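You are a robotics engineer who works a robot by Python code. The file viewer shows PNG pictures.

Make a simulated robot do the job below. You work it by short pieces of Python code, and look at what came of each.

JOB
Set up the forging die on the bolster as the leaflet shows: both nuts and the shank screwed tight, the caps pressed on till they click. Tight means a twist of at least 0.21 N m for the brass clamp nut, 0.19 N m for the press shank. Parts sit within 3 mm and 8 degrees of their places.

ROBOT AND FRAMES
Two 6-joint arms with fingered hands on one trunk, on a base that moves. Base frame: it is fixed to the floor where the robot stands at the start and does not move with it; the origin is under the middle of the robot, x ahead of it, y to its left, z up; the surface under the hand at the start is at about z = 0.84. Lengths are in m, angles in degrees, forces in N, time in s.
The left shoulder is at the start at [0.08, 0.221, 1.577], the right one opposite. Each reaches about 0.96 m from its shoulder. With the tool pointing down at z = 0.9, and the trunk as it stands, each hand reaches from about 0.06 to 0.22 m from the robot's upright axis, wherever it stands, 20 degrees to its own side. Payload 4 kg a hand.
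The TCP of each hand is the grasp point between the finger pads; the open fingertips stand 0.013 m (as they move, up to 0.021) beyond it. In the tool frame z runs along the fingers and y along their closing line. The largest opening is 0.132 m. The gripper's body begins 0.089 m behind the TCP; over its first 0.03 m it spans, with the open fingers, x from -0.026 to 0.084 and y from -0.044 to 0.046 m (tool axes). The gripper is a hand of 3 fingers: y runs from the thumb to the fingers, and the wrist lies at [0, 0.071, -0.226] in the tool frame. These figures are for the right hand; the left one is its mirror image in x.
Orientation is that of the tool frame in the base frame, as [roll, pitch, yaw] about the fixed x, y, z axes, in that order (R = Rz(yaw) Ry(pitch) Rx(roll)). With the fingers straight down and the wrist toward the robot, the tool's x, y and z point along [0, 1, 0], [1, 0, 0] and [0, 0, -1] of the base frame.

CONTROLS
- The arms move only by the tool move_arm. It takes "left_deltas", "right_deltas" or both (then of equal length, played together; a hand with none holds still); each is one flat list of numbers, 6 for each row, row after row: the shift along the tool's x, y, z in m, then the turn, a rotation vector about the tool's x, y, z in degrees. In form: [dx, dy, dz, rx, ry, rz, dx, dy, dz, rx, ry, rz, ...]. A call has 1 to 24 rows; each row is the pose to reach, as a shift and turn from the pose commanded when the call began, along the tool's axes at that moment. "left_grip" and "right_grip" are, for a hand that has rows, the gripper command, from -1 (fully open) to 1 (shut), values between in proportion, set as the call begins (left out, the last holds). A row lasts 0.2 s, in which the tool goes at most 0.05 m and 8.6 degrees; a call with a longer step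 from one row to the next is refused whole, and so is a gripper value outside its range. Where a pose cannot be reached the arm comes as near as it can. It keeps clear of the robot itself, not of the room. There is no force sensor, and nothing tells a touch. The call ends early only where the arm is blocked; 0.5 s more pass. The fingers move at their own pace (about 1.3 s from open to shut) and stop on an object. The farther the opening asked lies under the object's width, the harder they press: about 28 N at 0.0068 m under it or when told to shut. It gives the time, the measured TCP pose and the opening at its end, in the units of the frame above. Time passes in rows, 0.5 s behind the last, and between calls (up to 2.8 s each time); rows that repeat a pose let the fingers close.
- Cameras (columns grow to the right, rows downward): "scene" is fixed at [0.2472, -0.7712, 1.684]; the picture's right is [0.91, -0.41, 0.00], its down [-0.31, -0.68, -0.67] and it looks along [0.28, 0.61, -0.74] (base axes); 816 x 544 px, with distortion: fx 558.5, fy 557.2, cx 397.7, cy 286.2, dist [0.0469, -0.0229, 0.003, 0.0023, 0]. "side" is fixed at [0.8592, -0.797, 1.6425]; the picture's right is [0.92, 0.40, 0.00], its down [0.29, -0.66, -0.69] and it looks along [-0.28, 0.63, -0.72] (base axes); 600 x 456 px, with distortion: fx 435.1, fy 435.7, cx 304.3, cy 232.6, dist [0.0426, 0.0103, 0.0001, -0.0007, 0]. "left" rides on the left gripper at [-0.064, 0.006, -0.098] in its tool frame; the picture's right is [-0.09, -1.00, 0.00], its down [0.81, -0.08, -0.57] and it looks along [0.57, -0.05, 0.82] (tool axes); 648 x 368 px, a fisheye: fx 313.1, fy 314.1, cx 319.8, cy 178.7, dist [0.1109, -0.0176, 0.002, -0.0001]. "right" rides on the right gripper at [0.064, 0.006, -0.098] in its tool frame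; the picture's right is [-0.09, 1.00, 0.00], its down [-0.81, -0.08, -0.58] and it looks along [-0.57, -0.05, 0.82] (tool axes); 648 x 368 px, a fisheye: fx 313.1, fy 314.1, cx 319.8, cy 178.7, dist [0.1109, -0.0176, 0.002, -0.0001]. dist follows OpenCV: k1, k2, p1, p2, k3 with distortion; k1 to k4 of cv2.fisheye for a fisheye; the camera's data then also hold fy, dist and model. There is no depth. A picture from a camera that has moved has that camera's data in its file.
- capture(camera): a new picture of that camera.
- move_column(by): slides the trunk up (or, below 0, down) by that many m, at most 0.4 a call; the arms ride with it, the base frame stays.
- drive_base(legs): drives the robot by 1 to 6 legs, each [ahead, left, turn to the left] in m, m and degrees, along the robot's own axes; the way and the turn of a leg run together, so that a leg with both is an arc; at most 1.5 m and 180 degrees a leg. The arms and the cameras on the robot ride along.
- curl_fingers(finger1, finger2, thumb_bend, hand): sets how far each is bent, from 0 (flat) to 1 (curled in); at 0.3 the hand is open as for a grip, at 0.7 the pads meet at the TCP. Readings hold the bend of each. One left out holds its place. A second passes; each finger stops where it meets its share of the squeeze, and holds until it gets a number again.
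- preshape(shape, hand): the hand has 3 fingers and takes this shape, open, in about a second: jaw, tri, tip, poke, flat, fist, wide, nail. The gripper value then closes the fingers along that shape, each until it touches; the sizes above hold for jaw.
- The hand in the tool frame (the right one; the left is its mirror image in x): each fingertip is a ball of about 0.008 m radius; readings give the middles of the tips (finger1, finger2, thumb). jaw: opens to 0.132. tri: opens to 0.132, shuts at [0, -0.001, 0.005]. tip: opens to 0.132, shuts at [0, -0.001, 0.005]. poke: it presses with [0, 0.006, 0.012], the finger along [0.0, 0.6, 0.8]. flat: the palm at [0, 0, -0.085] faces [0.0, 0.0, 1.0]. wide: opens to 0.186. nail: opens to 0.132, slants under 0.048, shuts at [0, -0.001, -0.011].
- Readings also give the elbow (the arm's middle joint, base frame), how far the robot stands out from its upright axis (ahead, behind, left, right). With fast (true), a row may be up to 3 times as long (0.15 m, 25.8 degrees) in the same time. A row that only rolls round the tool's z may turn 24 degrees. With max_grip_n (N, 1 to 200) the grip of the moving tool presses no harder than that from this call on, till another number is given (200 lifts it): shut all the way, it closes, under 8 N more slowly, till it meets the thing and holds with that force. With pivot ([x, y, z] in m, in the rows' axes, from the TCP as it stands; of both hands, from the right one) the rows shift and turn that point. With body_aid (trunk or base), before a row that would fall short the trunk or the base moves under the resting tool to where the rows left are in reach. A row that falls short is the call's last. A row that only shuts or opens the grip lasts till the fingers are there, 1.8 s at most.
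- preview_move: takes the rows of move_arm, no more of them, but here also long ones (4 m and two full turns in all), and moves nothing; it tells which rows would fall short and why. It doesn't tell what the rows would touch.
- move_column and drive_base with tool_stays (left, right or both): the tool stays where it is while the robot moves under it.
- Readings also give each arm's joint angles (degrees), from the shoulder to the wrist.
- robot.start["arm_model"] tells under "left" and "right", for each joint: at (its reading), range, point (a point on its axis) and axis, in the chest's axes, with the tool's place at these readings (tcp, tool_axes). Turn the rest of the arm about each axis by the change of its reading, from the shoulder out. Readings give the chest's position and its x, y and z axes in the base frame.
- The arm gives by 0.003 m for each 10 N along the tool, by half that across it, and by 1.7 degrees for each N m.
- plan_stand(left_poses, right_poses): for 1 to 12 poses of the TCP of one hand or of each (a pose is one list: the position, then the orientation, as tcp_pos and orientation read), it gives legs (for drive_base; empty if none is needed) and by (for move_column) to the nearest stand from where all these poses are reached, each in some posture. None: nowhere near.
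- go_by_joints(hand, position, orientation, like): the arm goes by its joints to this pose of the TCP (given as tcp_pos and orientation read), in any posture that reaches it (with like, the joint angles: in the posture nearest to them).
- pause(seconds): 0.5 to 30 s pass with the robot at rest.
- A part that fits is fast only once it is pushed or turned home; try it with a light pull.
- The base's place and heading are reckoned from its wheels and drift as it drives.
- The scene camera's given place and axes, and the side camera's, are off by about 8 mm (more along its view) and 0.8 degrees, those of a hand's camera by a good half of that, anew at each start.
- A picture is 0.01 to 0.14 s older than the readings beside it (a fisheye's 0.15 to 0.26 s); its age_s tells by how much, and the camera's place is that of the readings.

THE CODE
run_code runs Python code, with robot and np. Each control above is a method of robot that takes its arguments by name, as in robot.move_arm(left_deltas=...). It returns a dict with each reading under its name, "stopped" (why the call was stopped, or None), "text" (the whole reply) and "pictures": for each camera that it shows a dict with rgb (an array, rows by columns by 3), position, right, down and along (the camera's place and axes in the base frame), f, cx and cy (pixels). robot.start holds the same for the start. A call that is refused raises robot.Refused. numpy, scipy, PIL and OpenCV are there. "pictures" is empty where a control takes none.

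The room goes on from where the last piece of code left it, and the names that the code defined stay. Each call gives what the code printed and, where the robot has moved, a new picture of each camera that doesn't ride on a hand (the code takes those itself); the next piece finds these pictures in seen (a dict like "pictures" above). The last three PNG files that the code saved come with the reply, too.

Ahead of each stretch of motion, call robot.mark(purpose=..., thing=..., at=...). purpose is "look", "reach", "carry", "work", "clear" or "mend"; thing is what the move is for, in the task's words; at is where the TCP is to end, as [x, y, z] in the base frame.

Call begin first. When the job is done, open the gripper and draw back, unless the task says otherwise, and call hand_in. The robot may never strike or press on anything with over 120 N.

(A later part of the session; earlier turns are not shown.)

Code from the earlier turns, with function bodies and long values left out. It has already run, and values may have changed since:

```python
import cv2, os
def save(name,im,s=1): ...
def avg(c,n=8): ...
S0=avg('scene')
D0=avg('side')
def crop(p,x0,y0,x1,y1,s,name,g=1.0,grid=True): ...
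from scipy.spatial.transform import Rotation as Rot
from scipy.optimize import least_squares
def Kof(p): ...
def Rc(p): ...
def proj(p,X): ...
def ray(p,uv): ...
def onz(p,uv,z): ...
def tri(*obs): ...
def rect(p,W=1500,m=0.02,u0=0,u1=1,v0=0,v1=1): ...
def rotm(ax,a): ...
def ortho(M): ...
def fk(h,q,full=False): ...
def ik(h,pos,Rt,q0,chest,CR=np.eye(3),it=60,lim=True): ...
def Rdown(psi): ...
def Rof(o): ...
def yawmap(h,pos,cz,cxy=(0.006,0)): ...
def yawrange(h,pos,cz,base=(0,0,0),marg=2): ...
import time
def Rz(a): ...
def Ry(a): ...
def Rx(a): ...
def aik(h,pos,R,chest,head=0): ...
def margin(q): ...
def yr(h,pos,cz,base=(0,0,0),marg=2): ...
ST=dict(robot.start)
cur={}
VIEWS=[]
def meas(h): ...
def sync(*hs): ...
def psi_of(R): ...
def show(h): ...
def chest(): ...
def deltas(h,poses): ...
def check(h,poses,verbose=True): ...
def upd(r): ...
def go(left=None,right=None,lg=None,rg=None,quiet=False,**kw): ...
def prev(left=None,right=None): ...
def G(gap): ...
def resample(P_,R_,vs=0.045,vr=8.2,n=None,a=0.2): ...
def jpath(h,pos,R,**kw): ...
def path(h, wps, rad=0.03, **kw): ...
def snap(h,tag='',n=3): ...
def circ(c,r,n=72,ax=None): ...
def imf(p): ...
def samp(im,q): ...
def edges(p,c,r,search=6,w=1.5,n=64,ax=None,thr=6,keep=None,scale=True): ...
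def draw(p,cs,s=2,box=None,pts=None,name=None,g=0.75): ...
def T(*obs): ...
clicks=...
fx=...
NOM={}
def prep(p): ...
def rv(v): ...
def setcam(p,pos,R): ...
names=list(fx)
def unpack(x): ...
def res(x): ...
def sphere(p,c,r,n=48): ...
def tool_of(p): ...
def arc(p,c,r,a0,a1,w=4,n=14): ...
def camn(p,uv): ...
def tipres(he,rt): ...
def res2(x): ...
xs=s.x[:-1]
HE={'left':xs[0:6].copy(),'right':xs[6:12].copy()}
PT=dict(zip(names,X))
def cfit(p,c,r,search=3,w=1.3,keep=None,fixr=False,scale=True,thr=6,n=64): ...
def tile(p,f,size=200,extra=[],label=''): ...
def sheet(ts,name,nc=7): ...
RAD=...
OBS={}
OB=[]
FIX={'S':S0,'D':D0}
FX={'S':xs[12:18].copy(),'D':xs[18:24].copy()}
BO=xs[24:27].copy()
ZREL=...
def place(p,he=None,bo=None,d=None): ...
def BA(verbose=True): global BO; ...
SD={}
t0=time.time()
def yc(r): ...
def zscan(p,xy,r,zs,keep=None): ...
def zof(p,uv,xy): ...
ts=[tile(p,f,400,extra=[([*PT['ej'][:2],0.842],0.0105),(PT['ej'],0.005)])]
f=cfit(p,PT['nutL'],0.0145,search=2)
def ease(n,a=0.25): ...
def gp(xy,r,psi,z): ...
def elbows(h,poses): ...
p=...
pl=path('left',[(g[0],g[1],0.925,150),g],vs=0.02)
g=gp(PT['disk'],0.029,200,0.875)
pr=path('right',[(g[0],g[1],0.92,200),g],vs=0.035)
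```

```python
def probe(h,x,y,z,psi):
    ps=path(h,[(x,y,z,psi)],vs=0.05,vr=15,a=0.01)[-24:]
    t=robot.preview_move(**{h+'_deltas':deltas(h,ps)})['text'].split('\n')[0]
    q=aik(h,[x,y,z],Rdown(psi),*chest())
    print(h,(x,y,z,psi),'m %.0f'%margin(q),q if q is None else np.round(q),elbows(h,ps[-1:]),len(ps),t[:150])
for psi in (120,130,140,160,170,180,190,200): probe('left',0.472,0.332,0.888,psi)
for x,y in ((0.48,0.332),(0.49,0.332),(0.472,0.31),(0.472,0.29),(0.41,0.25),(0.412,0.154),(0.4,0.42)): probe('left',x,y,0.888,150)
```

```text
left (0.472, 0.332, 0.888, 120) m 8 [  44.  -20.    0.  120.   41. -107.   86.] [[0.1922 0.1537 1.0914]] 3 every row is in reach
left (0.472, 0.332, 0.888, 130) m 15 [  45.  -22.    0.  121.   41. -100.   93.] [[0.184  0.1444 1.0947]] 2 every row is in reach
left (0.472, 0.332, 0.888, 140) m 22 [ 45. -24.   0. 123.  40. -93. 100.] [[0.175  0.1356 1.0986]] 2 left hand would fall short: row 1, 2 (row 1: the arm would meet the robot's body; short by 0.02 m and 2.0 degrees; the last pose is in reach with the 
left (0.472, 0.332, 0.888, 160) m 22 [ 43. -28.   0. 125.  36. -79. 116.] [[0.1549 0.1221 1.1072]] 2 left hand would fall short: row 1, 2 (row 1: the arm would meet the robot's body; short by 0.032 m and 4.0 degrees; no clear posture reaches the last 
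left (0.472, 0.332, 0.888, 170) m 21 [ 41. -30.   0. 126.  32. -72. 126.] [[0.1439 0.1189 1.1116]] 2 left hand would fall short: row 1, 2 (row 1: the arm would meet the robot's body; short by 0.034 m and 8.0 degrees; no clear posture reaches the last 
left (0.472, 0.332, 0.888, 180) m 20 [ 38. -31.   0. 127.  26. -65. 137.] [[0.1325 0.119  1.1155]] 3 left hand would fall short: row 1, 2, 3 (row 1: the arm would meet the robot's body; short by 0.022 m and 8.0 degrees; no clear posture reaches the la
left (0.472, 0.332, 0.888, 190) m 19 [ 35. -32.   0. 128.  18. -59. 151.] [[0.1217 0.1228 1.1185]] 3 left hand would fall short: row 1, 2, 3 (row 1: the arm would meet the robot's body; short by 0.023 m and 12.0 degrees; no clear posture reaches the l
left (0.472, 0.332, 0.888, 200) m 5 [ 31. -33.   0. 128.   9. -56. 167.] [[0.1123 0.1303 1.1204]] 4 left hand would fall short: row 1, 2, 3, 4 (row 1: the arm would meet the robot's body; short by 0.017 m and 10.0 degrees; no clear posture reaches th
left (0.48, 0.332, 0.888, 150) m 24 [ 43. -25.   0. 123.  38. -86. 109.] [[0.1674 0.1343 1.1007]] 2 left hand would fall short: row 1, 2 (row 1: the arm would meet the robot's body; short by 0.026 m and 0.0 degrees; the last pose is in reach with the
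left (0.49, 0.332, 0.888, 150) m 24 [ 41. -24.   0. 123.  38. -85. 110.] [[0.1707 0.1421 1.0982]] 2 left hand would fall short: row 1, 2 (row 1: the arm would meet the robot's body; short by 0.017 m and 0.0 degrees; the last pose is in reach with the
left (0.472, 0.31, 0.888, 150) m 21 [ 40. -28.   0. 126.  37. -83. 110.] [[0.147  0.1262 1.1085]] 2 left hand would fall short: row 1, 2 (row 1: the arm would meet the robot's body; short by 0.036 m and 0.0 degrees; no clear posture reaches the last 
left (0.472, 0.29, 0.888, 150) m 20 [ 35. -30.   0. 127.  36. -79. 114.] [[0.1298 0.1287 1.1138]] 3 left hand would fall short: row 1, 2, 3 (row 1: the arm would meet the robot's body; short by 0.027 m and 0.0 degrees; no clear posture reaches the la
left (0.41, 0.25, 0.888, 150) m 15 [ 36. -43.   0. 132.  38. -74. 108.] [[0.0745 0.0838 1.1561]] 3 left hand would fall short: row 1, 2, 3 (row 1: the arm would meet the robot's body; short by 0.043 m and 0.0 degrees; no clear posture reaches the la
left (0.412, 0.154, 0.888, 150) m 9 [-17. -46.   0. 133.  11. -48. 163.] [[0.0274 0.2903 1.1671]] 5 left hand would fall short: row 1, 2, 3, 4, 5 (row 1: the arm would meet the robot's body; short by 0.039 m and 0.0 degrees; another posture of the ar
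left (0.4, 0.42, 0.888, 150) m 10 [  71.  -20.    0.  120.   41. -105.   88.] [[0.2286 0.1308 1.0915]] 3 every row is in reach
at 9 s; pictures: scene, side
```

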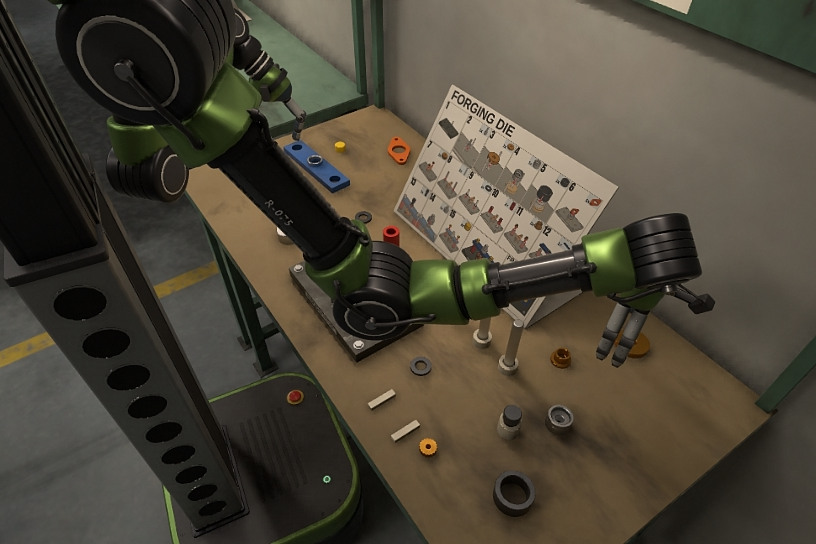

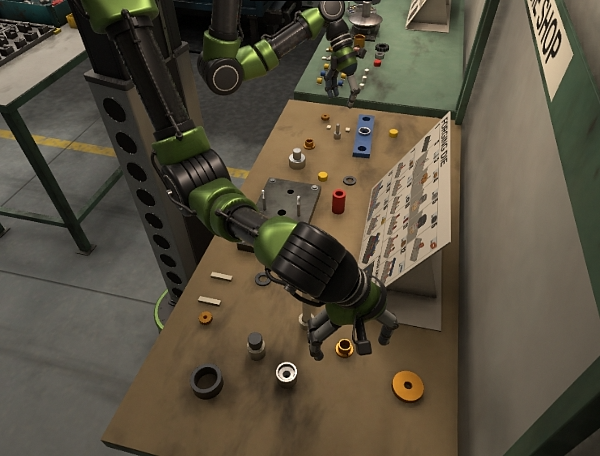

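```python
def colclear(h,poses):
    c,hd=chest(); E=(elbows(h,poses)-c)@Rz(hd)
    return np.hypot(np.maximum(E[:,0]+0.05,0),np.maximum(np.abs(E[:,1])-0.105,0))
def pv(left=None,right=None):
    a={}; n=max(len(left or []),len(right or []))
    for h,v in (('left',left),('right',right)):
        if v:
            m,j=check(h,v); E=elbows(h,v); print('   column %.3f elbow z %.3f'%(colclear(h,v).min(),E[:,2].min()))
            v=list(v)+[v[-1]]*(n-len(v)); idx=np.unique(np.round(np.linspace(0,n-1,min(n,24))).astype(int)); a[h+'_deltas']=deltas(h,[v[i] for i in idx])
    t=robot.preview_move(**a)['text']; ok=t.startswith('every row'); print(t.split('\n')[0]); return ok
g=gp(PT['ej'],0.005,124,0.888)
pl=path('left',[(g[0]+0.002,g[1]+0.004,0.915,125),g],vs=0.018)
g=gp(PT['disk'],0.029,200,0.872)
pr=path('right',[(g[0],g[1],0.92,200),g],vs=0.035)
if pv(pl,pr):
    robot.mark(purpose="reach",thing="ejector pin (left hand) and brass pad (right hand)",at=[float(x) for x in pl[-1][0]])
    go(pl+[pl[-1]],pr,lg=G(0.036),rg=G(0.078))
    def snap(h,tag='',n=4):
        p=avg(h,n); p['tcp'],p['R']=meas(h); p['h']=h; p['tag']=tag; p['tips']=np.array(ST[h+'_fingertips']); p['id']=len(VIEWS); p['cmd']=cur[h]; VIEWS.append(p); prep(p); place(p); return p
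    a=snap('left','ejpre');b=snap('right','diskpre')
    draw(a,[(PT['ej'],.005),([*PT['ej'][:2],.8605],.0105)],2,name='l.png'); draw(b,[(PT['disk'],.0285),(PT['disk'],.0068)],2,name='r.png')
```

```text
left rows 6 min margin 9.2 at 3 step 0.017 7.5 jump 6
   column 0.070 elbow z 1.092
right rows 7 min margin 30.0 at 0 step 0.032 2.8 jump 9
   column 0.362 elbow z 1.135
every row is in reach
left tcp [0.4741 0.3308 0.8889] ori [-180.0, 0.1, -145.9] psi 124.1 gap 0.0355 d_cmd [0.2 2.  0.9] q [44.7, -21.6, 0.0, 121.3, 40.8, -104.1, 88.1] tips [[-0.0115, 0.0258, 0.0055], [0.0124, 0.0262, 0.0041], [0.0001, -0.0264, 0.0041]] bend [0.59, 0.59, 0.59]
right tcp [ 0.888  -0.3919  0.8717] ori [-180.0, 0.1, -69.9] psi 200.1 gap 0.0767 d_cmd [ 0.9 -0.6 -0.3] q [19.0, 37.1, 0.0, 45.5, 30.3, -53.5, 129.0] tips [[0.0112, 0.0463, 0.0054], [-0.0123, 0.0465, 0.0051], [0.0008, -0.0491, 0.0032]] bend [0.47, 0.47, 0.46]
at 11 s; pictures: scene, side, l.png, r.png
```

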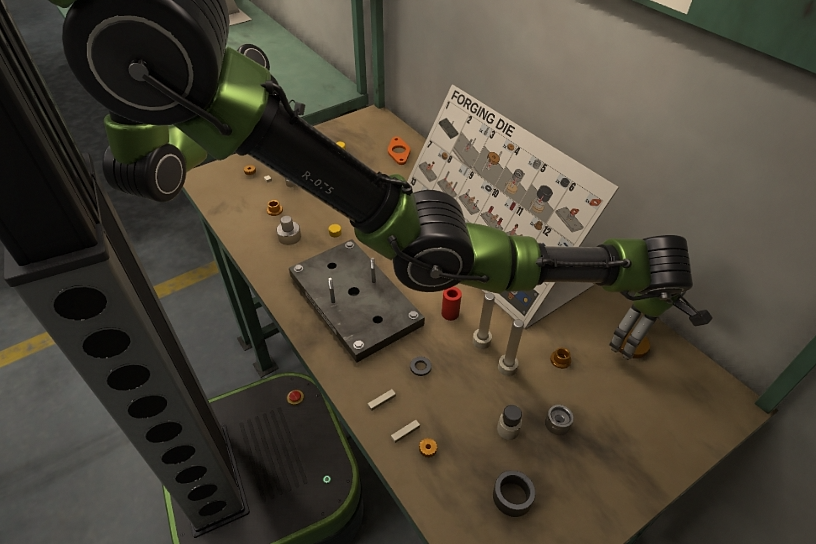

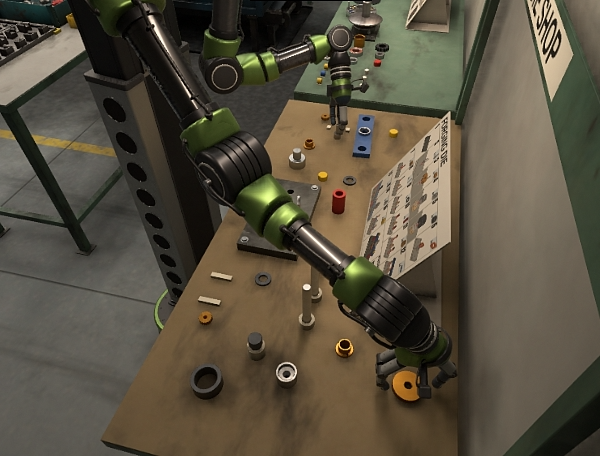

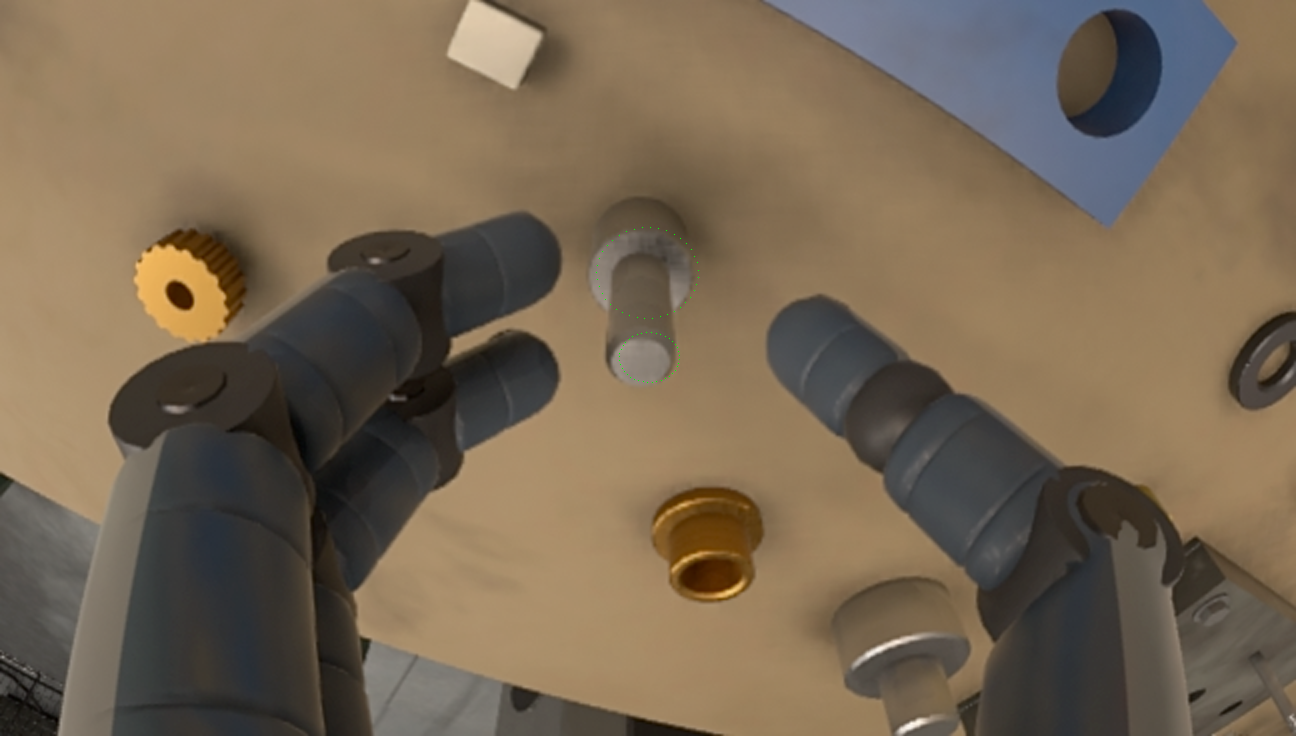

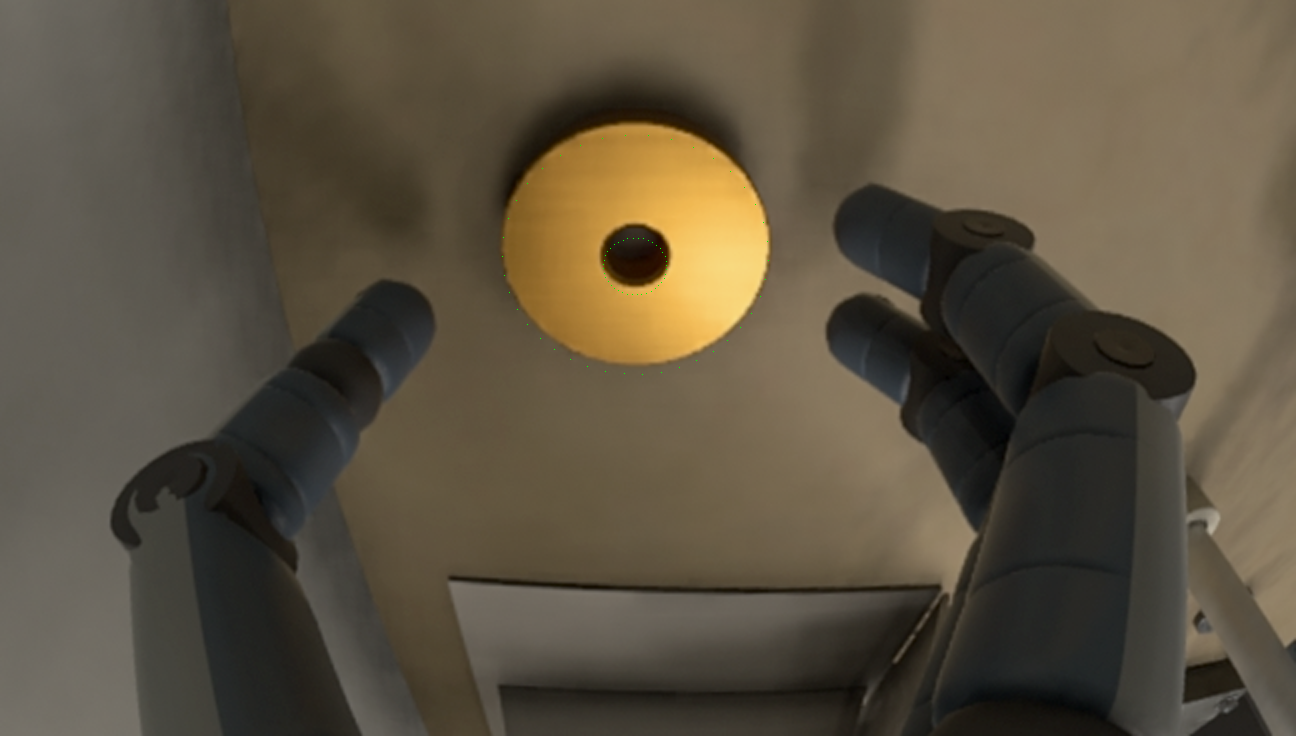

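```python
GONE=set()
def observe(p,ks=None,search=5,minin=0.75,add=True,name='a.png',sg=0.2,size=200,maxd=0.32):
    ts=[]; out={}
    OB[:]=[o for o in OB if not(o[0]==p['id'] and (ks is None or o[1] in ks))]
    for k in ks or [k for k in RAD if k not in GONE]:
        if np.linalg.norm(PT[k]-p['position'])>maxd and ks is None: continue
        q=proj(p,circ(PT[k],RAD[k],16))
        if q[:,0].min()<0 or q[:,0].max()>647 or q[:,1].min()<0 or q[:,1].max()>367: continue
        f=cfit(p,PT[k],RAD[k],search=search,scale=False)
        if f is None: continue
        good=f['inl']>=minin and abs(f['r']/RAD[k]-1)<0.08
        ts.append(tile(p,f,size,label='%s %.1f %.2f %s'%(k,f['r']*2000,f['inl'],'ok' if good else 'NO')))
        if good:
            out[k]=f
            if add: OB.append((p['id'],k,f['uv'],sg))
            print(' ',k,'off',np.round((f['c']-PT[k])[:2]*1000,2),'dia %.2f'%(f['r']*2000),'inl %.2f'%f['inl'])
    if name and ts: sheet(ts,name,min(8,len(ts)))
    return out
def intool(p,X): return p['Rt'].T@(np.array(X)-p['t'])
OB[:]=[o for o in OB if not(o[0]==7 and o[1]=='die') and not(o[1]=='disk' and o[0] in(5,7,'S','D'))]
RAD['disk']=0.0285
for v in (5,7,'S','D'):
    p=FIX[v] if v in FIX else VIEWS[v]; f=cfit(p,PT['disk'],0.0285,search=2,scale=False); print(v,f['c'],f['r'],f['inl']); OB.append((v,'disk',f['uv'],0.25))
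observe(a,name='a.png');observe(b,['disk'],search=7,name='b.png',size=400)
BA(4)
print(PT['ej'],intool(a,PT['ej']),PT['disk'],SD['disk'],intool(b,PT['disk']))
f=cfit(b,PT['disk'],0.0285);print(f['r'])
draw(b,[(PT['disk'],f['r']),([*PT['disk'][:2],0.841],f['r']),(PT['disk'],0.007)],7,(230,35,410,200),name='c.png',g=0.5)
```

```text
5 [ 0.8866 -0.3915  0.8517] 0.028460581226848435 0.859375
7 [ 0.8863 -0.3913  0.8517] 0.028572656355407264 0.953125
S [ 0.8869 -0.3918  0.8517] 0.029040437019609438 0.921875
D [ 0.887  -0.3917  0.8517] 0.02848990040072024 1.0
  nutL off [-1.34  0.77] dia 8.42 inl 1.00
  bushL off [-0.71  0.9 ] dia 19.73 inl 0.75
  ej off [-1.63  0.55] dia 9.60 inl 0.97
  plh off [-0.97  0.28] dia 27.09 inl 1.00
  disk off [ 0.57 -2.58] dia 56.24 inl 1.00
rms 0.521367177673049 HE [ 7.54  2.6  10.92 -0.05 -0.51  0.47] [-4.04  2.06 -1.37  0.04 -0.39  0.16] sd [0.37 0.24 0.46 0.07 0.09 0.06 0.31 0.25 0.49 0.07 0.06 0.07]
6 l col [ 0.04  0.75  4.61 -0.01 -0.01  0.07] rms 0.8 []
7 r col [-0.39 -0.19  1.71 -0.03  0.08  0.06] rms 0.7 []
8 l ejpre [ 0.5  -0.43 -0.33 -0.02  0.07  0.01] rms 0.4 []
9 r diskpre [-0.22  1.35  0.45  0.01  0.   -0.  ] rms 0.2 []
[0.4712 0.3321 0.8912] [ 0.0015  0.0033 -0.0025] [ 0.8867 -0.3918  0.8503] [0.0005 0.0006 0.0011] [0.001  0.0005 0.0219]
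0.028606395820759845
at 11 s; pictures: a.png, b.png, c.png
```

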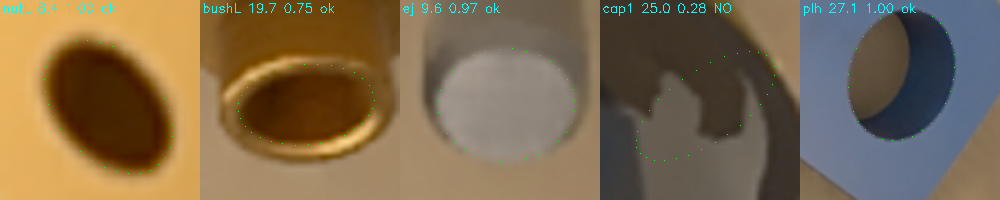

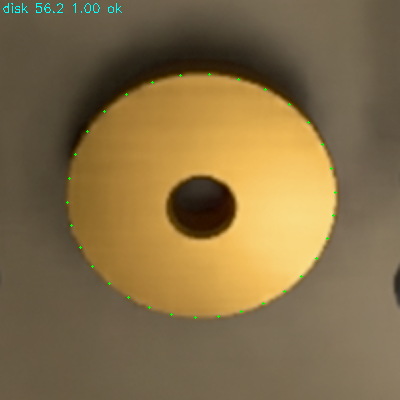

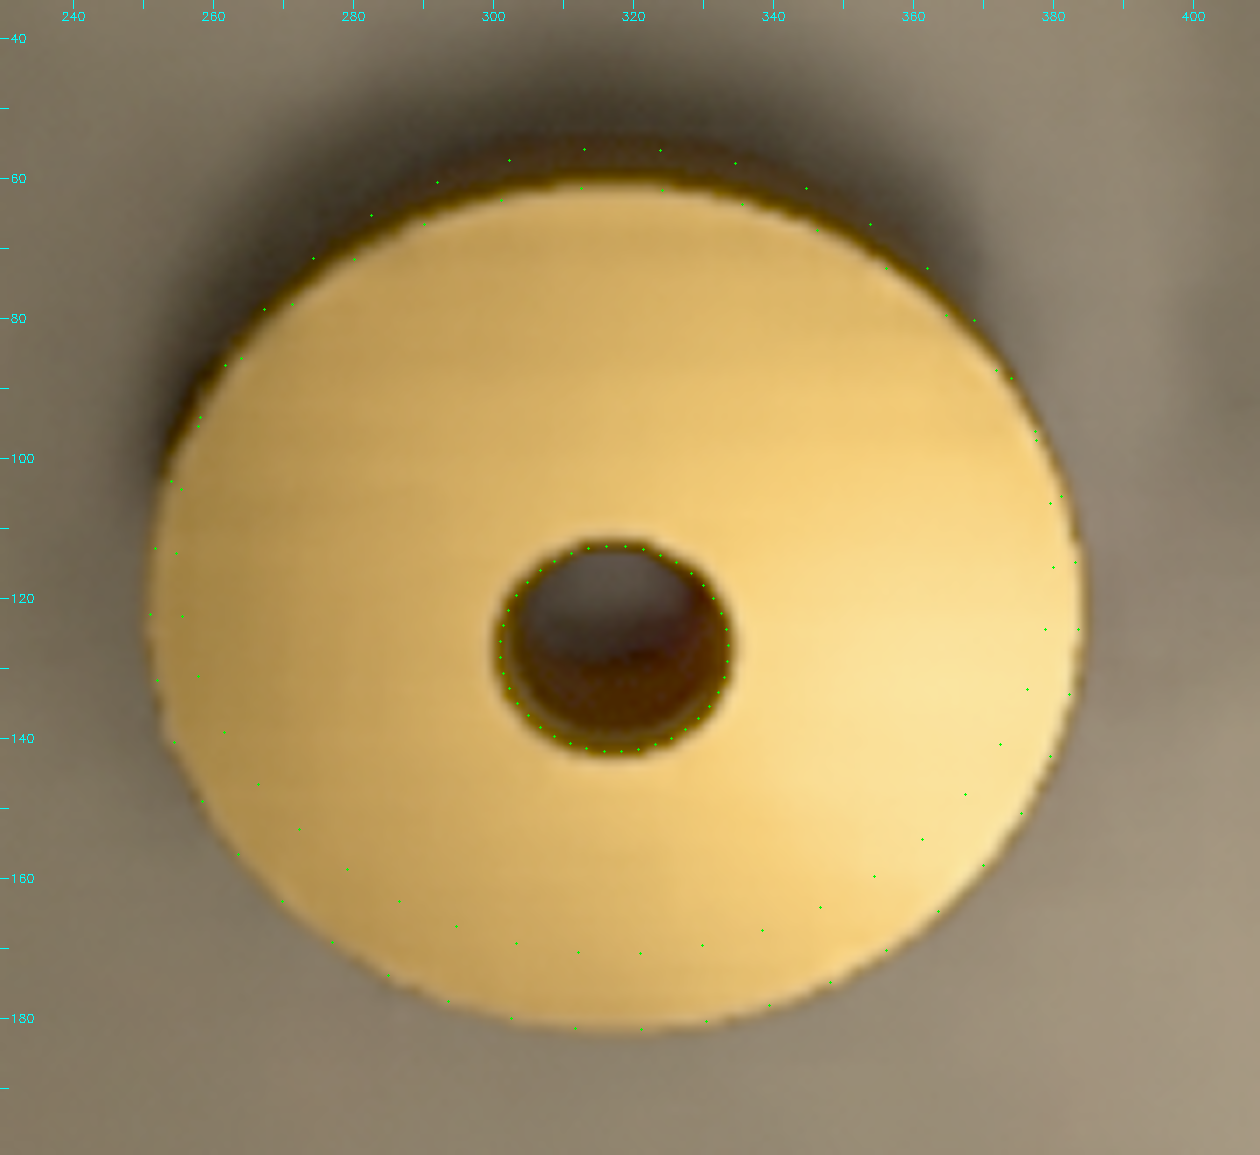

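```python
def rel(h,d,n=1,base=False,rot=None):
    p,R=cur[h]; d=np.array(d,float); w=d if base else R@d
    return [(p+w*(i+1)/n,R if rot is None else rv(np.radians(rot)*(i+1)/n)@R) for i in range(n)]
robot.mark(purpose="reach",thing="ejector pin",at=[float(x) for x in cur['left'][0]])
ps=rel('left',[0.0013,0.0003,0])
r=go(ps*8,lg=1,max_grip_n=7); print(ST['clock'])
a=snap('left','ejgrip')
draw(a,[(PT['ej'],.0048),([*PT['ej'][:2],.8605],.0105)],6,(220,70,420,230),name='l.png')
```

```text
left tcp [0.4723 0.3289 0.8889] ori [-180.0, 0.1, -145.8] psi 124.2 gap 0.0018 d_cmd [-0.4  0.6  0.9] q [44.8, -21.8, 0.0, 121.4, 40.8, -104.1, 87.9] tips [[-0.0117, 0.0071, 0.0047], [0.0117, 0.0089, 0.005], [0.0002, -0.0089, 0.0029]] bend [0.71, 0.69, 0.69]
13.5
at 13 s; pictures: scene, side, l.png
```

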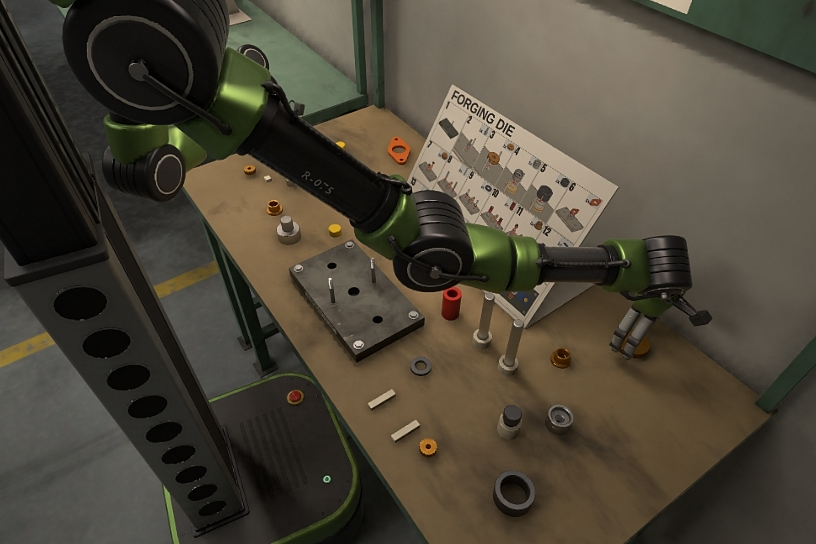

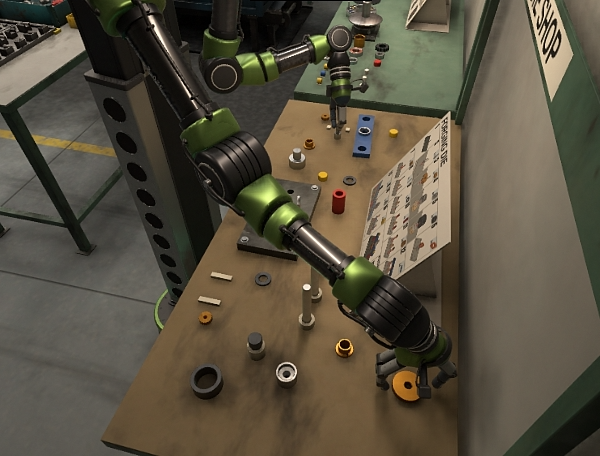

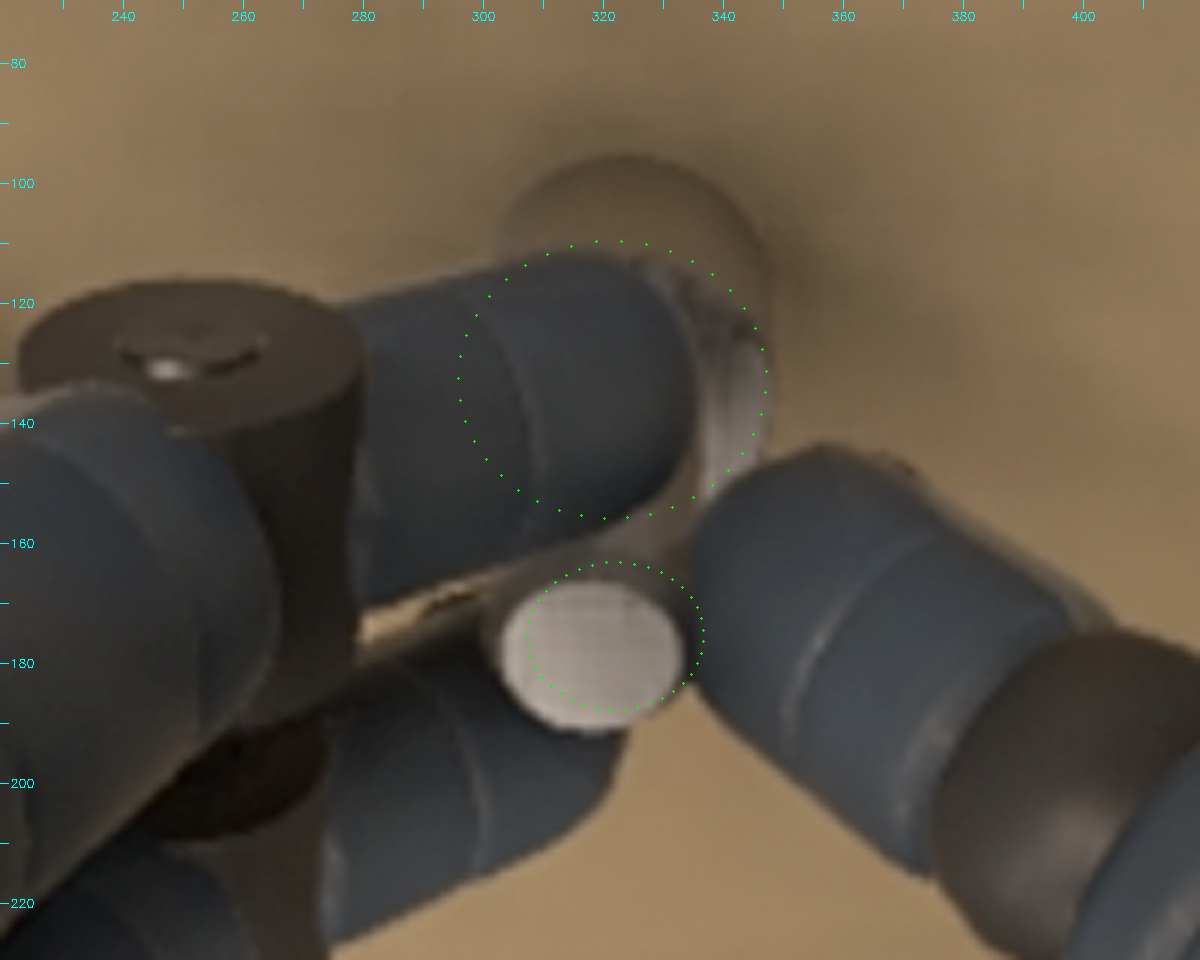

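```python
GONE.add('ej')
robot.mark(purpose="carry",thing="ejector pin",at=[0.473,-0.079,0.895])
p0=cur['left'][0]
pl=path('left',[(p0[0],p0[1],0.90,124),(p0[0]+0.012,p0[1]-0.004,0.918,123)],rad=0.008,vs=0.012)
if pv(pl):
    go(pl)
    a=snap('left','ejlift')
    t,R=a['t'],a['Rt']
    draw(a,[(t+R@[0,0.004,-0.0025],.0048),(t+R@[0,0.004,0.028],.0105),(t+R@[0,0.004,0.047],.0105)],6,(220,70,420,230),name='l.png')
```

```text
left rows 4 min margin 8.2 at 3 step 0.010 0.5 jump 2
   column 0.071 elbow z 1.091
every row is in reach
left tcp [0.4844 0.325  0.9177] ori [179.9, -0.1, -147.0] psi 123.0 gap 0.0006 d_cmd [-0.3  0.7 -0.3] q [41.9, -20.0, 0.0, 125.1, 41.6, -107.1, 93.2] tips [[-0.0122, 0.0043, 0.0043], [0.0117, 0.0087, 0.0061], [0.0001, -0.0085, 0.0032]] bend [0.72, 0.69, 0.72]
at 15 s; pictures: scene, side, l.png
```

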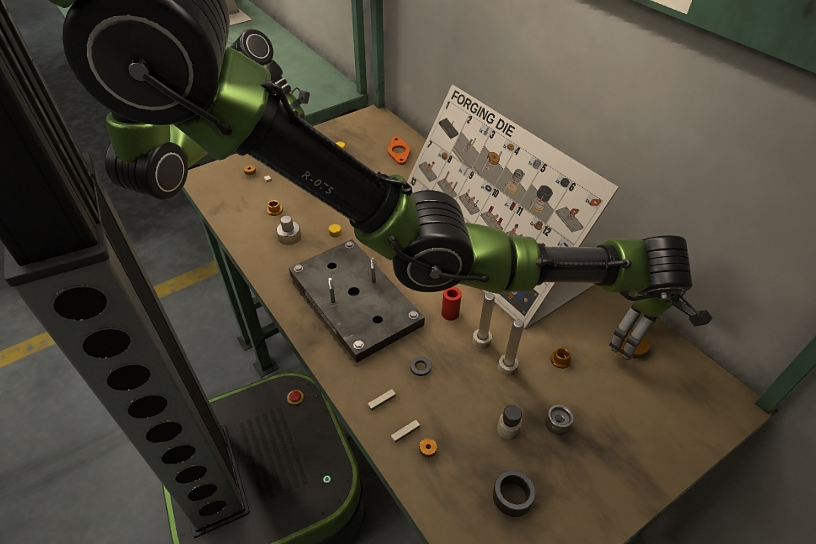

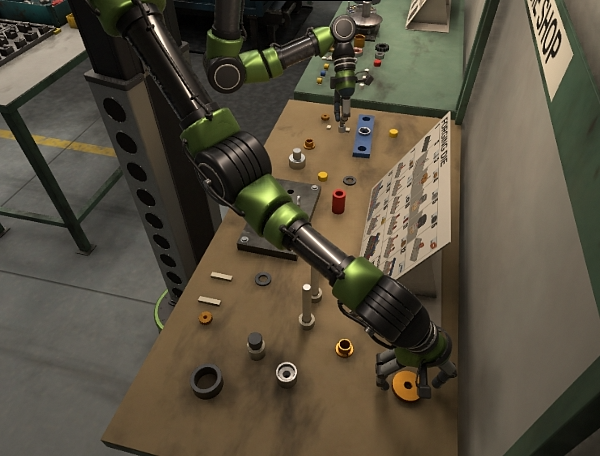

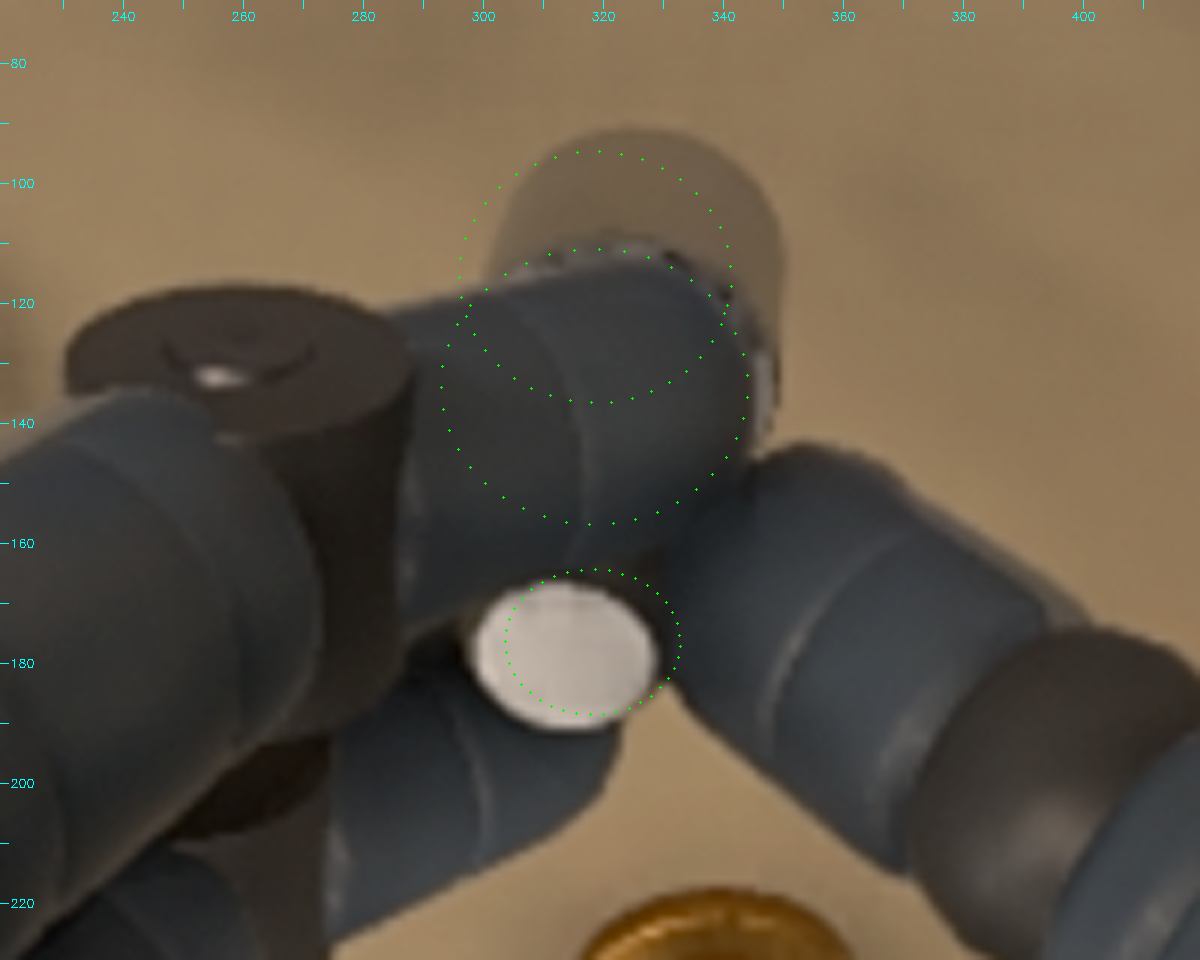

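```python
def axisR(ax):
    ax=np.array(ax,float); ax=ax/np.linalg.norm(ax); v=np.cross([0,0,1.],ax); s=np.linalg.norm(v)
    return np.eye(3) if s<1e-12 else rv(v/s*np.arctan2(s,ax[2]))
def mpts(p,x,model,a_cam):
    # x: centre(3), tilt(2) ; model: (z,r,a0,a1,n) angles from the side facing the camera
    R=axisR([x[3],x[4],1]); P_=[];T_=[]
    for z,r,a0,a1,n in model:
        t=a_cam+np.radians(np.linspace(a0,a1,n)); P_.append(np.c_[r*np.cos(t),r*np.sin(t),z+0*t]); T_.append(np.c_[-np.sin(t),np.cos(t),0*t])
    P_=x[:3]+np.vstack(P_)@R.T; q=proj(p,P_); t=proj(p,P_+1e-4*np.vstack(T_)@R.T)-q; N=np.c_[t[:,1],-t[:,0]]
    return q,N/np.linalg.norm(N,axis=1)[:,None]
def mfit(p,x0,model,sg,ws=(3,2,1.2,1.2),thr=4,free=None,name=None,mask=None,s=6):
    # free: list of (model index, 0 for z / 1 for r) to be fitted as well
    x0=np.array(x0,float); d=p['position']-x0[:3]; ac=np.arctan2(d[1],d[0]); im=imf(p); free=free or []
    def md(x):
        m=[list(k) for k in model]
        for (ii,j),v in zip(free,x[5:]):
            for i in np.atleast_1d(ii): m[i][j]+=v
        return m
    x=np.r_[x0,np.zeros(len(free))]; xp=x.copy(); sg=np.r_[sg,[0.003]*len(free)]
    for w in ws:
        q,N=mpts(p,x,md(x),ac); ss=np.arange(-w,w+.01,0.1); Q=q[:,None]+ss[None,:,None]*N[:,None]
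        g=np.linalg.norm(samp(im,Q+0.7*N[:,None])-samp(im,Q-0.7*N[:,None]),axis=-1); mx=g.max(1); k=g.argmax(1)
        ok=(k>0)&(k<len(ss)-1)&(mx>thr)
        if mask is not None: ok&=mask(q)
        wt=np.maximum(g-0.75*mx[:,None],0); e=q+((wt*ss).sum(1)/np.maximum(wt.sum(1),1e-9))[:,None]*N
        f=lambda y:np.r_[((mpts(p,y,md(y),ac)[0]-e)*N).sum(1)[ok]/0.4,(y-xp)/sg]
        def loss(z):
            n=ok.sum(); r=np.empty((3,len(z))); r[0]=z;r[1]=1;r[2]=0; c=(w/1.2)**2; t=1+z[:n]/c; r[0,:n]=c*np.log(t); r[1,:n]=1/t; r[2,:n]=-1/t**2/c; return r
        sol=least_squares(f,x,x_scale=np.minimum(sg,np.r_[[.001]*3,.02,.02,[.001]*len(free)]),loss=loss); x=sol.x
    rr=f(x)[:ok.sum()]*0.4; J=sol.jac; sd=np.sqrt(np.diag(np.linalg.pinv(J.T@J)))
    print('fit c',x[:3],'tilt deg',np.round(np.degrees(x[3:5]),2),'free mm',np.round(x[5:]*1000,2),'n %d/%d'%((np.abs(rr)<0.6).sum(),len(q)),'rms %.2f'%np.sqrt(np.mean(np.minimum(rr**2,1))),'sd',np.round(np.r_[sd[:3]*1000,np.degrees(sd[3:5])],2))
    q=mpts(p,x,md(x),ac)[0]; lo=np.maximum(q.min(0)-22,0).astype(int); hi=np.minimum(q.max(0)+22,[648,368]).astype(int)
    img=crop(p,lo[0],lo[1],hi[0],hi[1],s,None,0.65)
    for pts,col in ((q,(0,255,0)),(e[ok],(255,0,255))):
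        for a_ in (pts-lo+.5)*s-.5: cv2.circle(img,(int(round(a_[0])),int(round(a_[1]))),1,col,-1)
    if name: save(name,img)
    return x,img
def hcat(ims,name):
    H=max(i.shape[0] for i in ims); save(name,np.hstack([np.pad(i,((0,H-i.shape[0]),(0,4),(0,0))) for i in ims]))
p=VIEWS[8]
m=[(0,.0048,-180,175,40),(-.031,.0105,-100,100,25),(-.049,.0105,-75,75,20)]
x,i1=mfit(p,[*PT['ej'],0,0],m,[.001,.001,.0002,1e-4,1e-4],free=[(0,1),(1,0),([1,2],1),(2,0)])
m2=[(0,.0048+x[5],-180,175,40),(-.031+x[6],.0105+x[7],-30,60,12),(-.049+x[8],.0105+x[7],-70,80,24)]
p=VIEWS[-1]; t,R=p['t'],p['Rt']; ax=R@[0.03,0.1,-1]
x2,i2=mfit(p,[*(t+R@[0.0005,0.0055,-0.0025]),ax[0]/ax[2],ax[1]/ax[2]],m2,[.003,.003,.0007,.1,.1])
ax=np.array([x2[3],x2[4],1]);ax/=np.linalg.norm(ax)
print(intool(p,x2[:3]),R.T@ax,intool(p,x2[:3]-0.05*ax))
hcat([i1,i2],'a.png')
```

```text
fit c [0.4712 0.3321 0.8912] tilt deg [ 0. -0.] free mm [-0.03  0.76  0.02 -1.4 ] n 74/85 rms 0.31 sd [0.12 0.1  0.2  0.01 0.01]
fit c [0.4818 0.3299 0.9226] tilt deg [-5.32  2.86] free mm [] n 69/76 rms 0.29 sd [0.19 0.14 0.34 0.18 0.13]
[-0.0003  0.0056 -0.0044] [ 0.0518  0.0936 -0.9943] [-0.0029  0.0009  0.0453]
at 15 s; pictures: a.png
```

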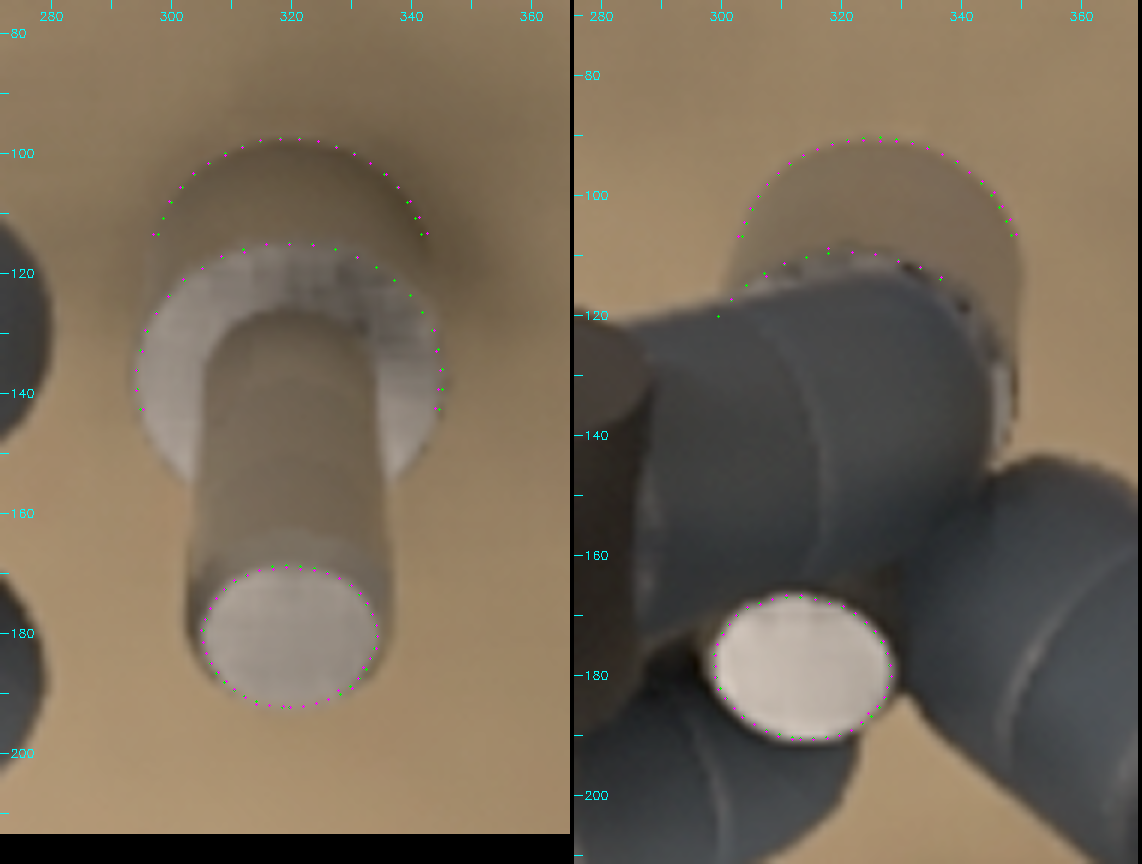

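```python
ZT=0.841
def path(h,wps,rad=0.03,C=None,s0=0.0,s1=1.0,**kw):
    p0,R0=cur[h]; ps0=psi_of(R0); ps0+=360*np.round((wps[0][3]-ps0)/360)
    W=np.array([[*p0,ps0]]+[list(w) for w in wps],float); sc=np.array([1,1,1,0.003]); pts=[W[0]]
    rad=np.broadcast_to(rad,(len(W),)) if np.ndim(rad)==0 else np.r_[0,rad,0]
    for i in range(1,len(W)):
        if i<len(W)-1:
            a,b=W[i-1]-W[i],W[i+1]-W[i]; la,lb=np.linalg.norm(a*sc)+1e-9,np.linalg.norm(b*sc)+1e-9
            A=W[i]+a*min(0.5,rad[i]/la); B=W[i]+b*min(0.5,rad[i]/lb)
            pts+=list(np.linspace(pts[-1],A,15)[1:]); pts+=[(1-t)**2*A+2*t*(1-t)*W[i]+t*t*B for t in np.linspace(0,1,10)[1:]]
        else: pts+=list(np.linspace(pts[-1],W[i],15)[1:])
    pts=np.array(pts); e0=Rot.from_matrix(Rdown(ps0).T@R0).as_rotvec(); e1=np.zeros(3) if C is None else Rot.from_matrix(C).as_rotvec()
    s=np.r_[0,np.cumsum(np.linalg.norm(np.diff(pts*sc,axis=0),axis=1))]; s=np.clip((s/max(s[-1],1e-9)-s0)/(s1-s0),0,1)
    R_=Rot.from_matrix([Rdown(a) for a in pts[:,3]])*Rot.from_rotvec(np.outer(1-s,e0)+np.outer(s,e1))
    return resample(pts[:,:3],R_,**kw)
def Cof(a_down): return axisR(a_down).T
def tcp_for(X,b,psi,C=np.eye(3)): return (*(np.array(X)-Rdown(psi)@C@np.array(b)),psi)
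EJm=m2
C=Cof([-0.0518,-0.0936,0.9943]); bt=np.array([-0.0029,0.0009,0.0453])
w=tcp_for(PT['holeC']+[0,0,0.021],bt,99,C); print(w)
pl=path('left',[(0.535,0.27,0.942,115),(0.515,0.08,0.942,100),(w[0]-0.006,w[1]+0.05,0.94,99),w],rad=0.06,C=C,s0=0.3,s1=0.9,vs=0.04)
if pv(pl):
    go(pl+[pl[-1]])
    a=snap('left','ejhover')
    draw(a,[(PT['holeC'],.0106),(PT['holeL'],.0086),(PT['holeR'],.0086),(PT['stud1'],.004),(PT['stud2'],.004),(a['t']+a['Rt']@bt,.0105)],2,name='l.png')
```

```text
(np.float64(0.47220154148714766), np.float64(-0.08191852726816774), np.float64(0.9320625402439919), 99)
left rows 14 min margin 8.7 at 0 step 0.037 3.8 jump 9
   column 0.086 elbow z 1.080
every row is in reach
left tcp [ 0.4722 -0.0823  0.9325] ori [174.6, -2.8, -170.7] psi 99.0 gap 0.0006 d_cmd [-0.  -0.4  0.4] q [-49.6, -6.6, 0.0, 117.2, 19.3, -81.4, 151.8] tips [[-0.0122, 0.0043, 0.0043], [0.0117, 0.0087, 0.0061], [0.0001, -0.0085, 0.0032]] bend [0.72, 0.69, 0.72]
at 18 s; pictures: scene, side, l.png
```

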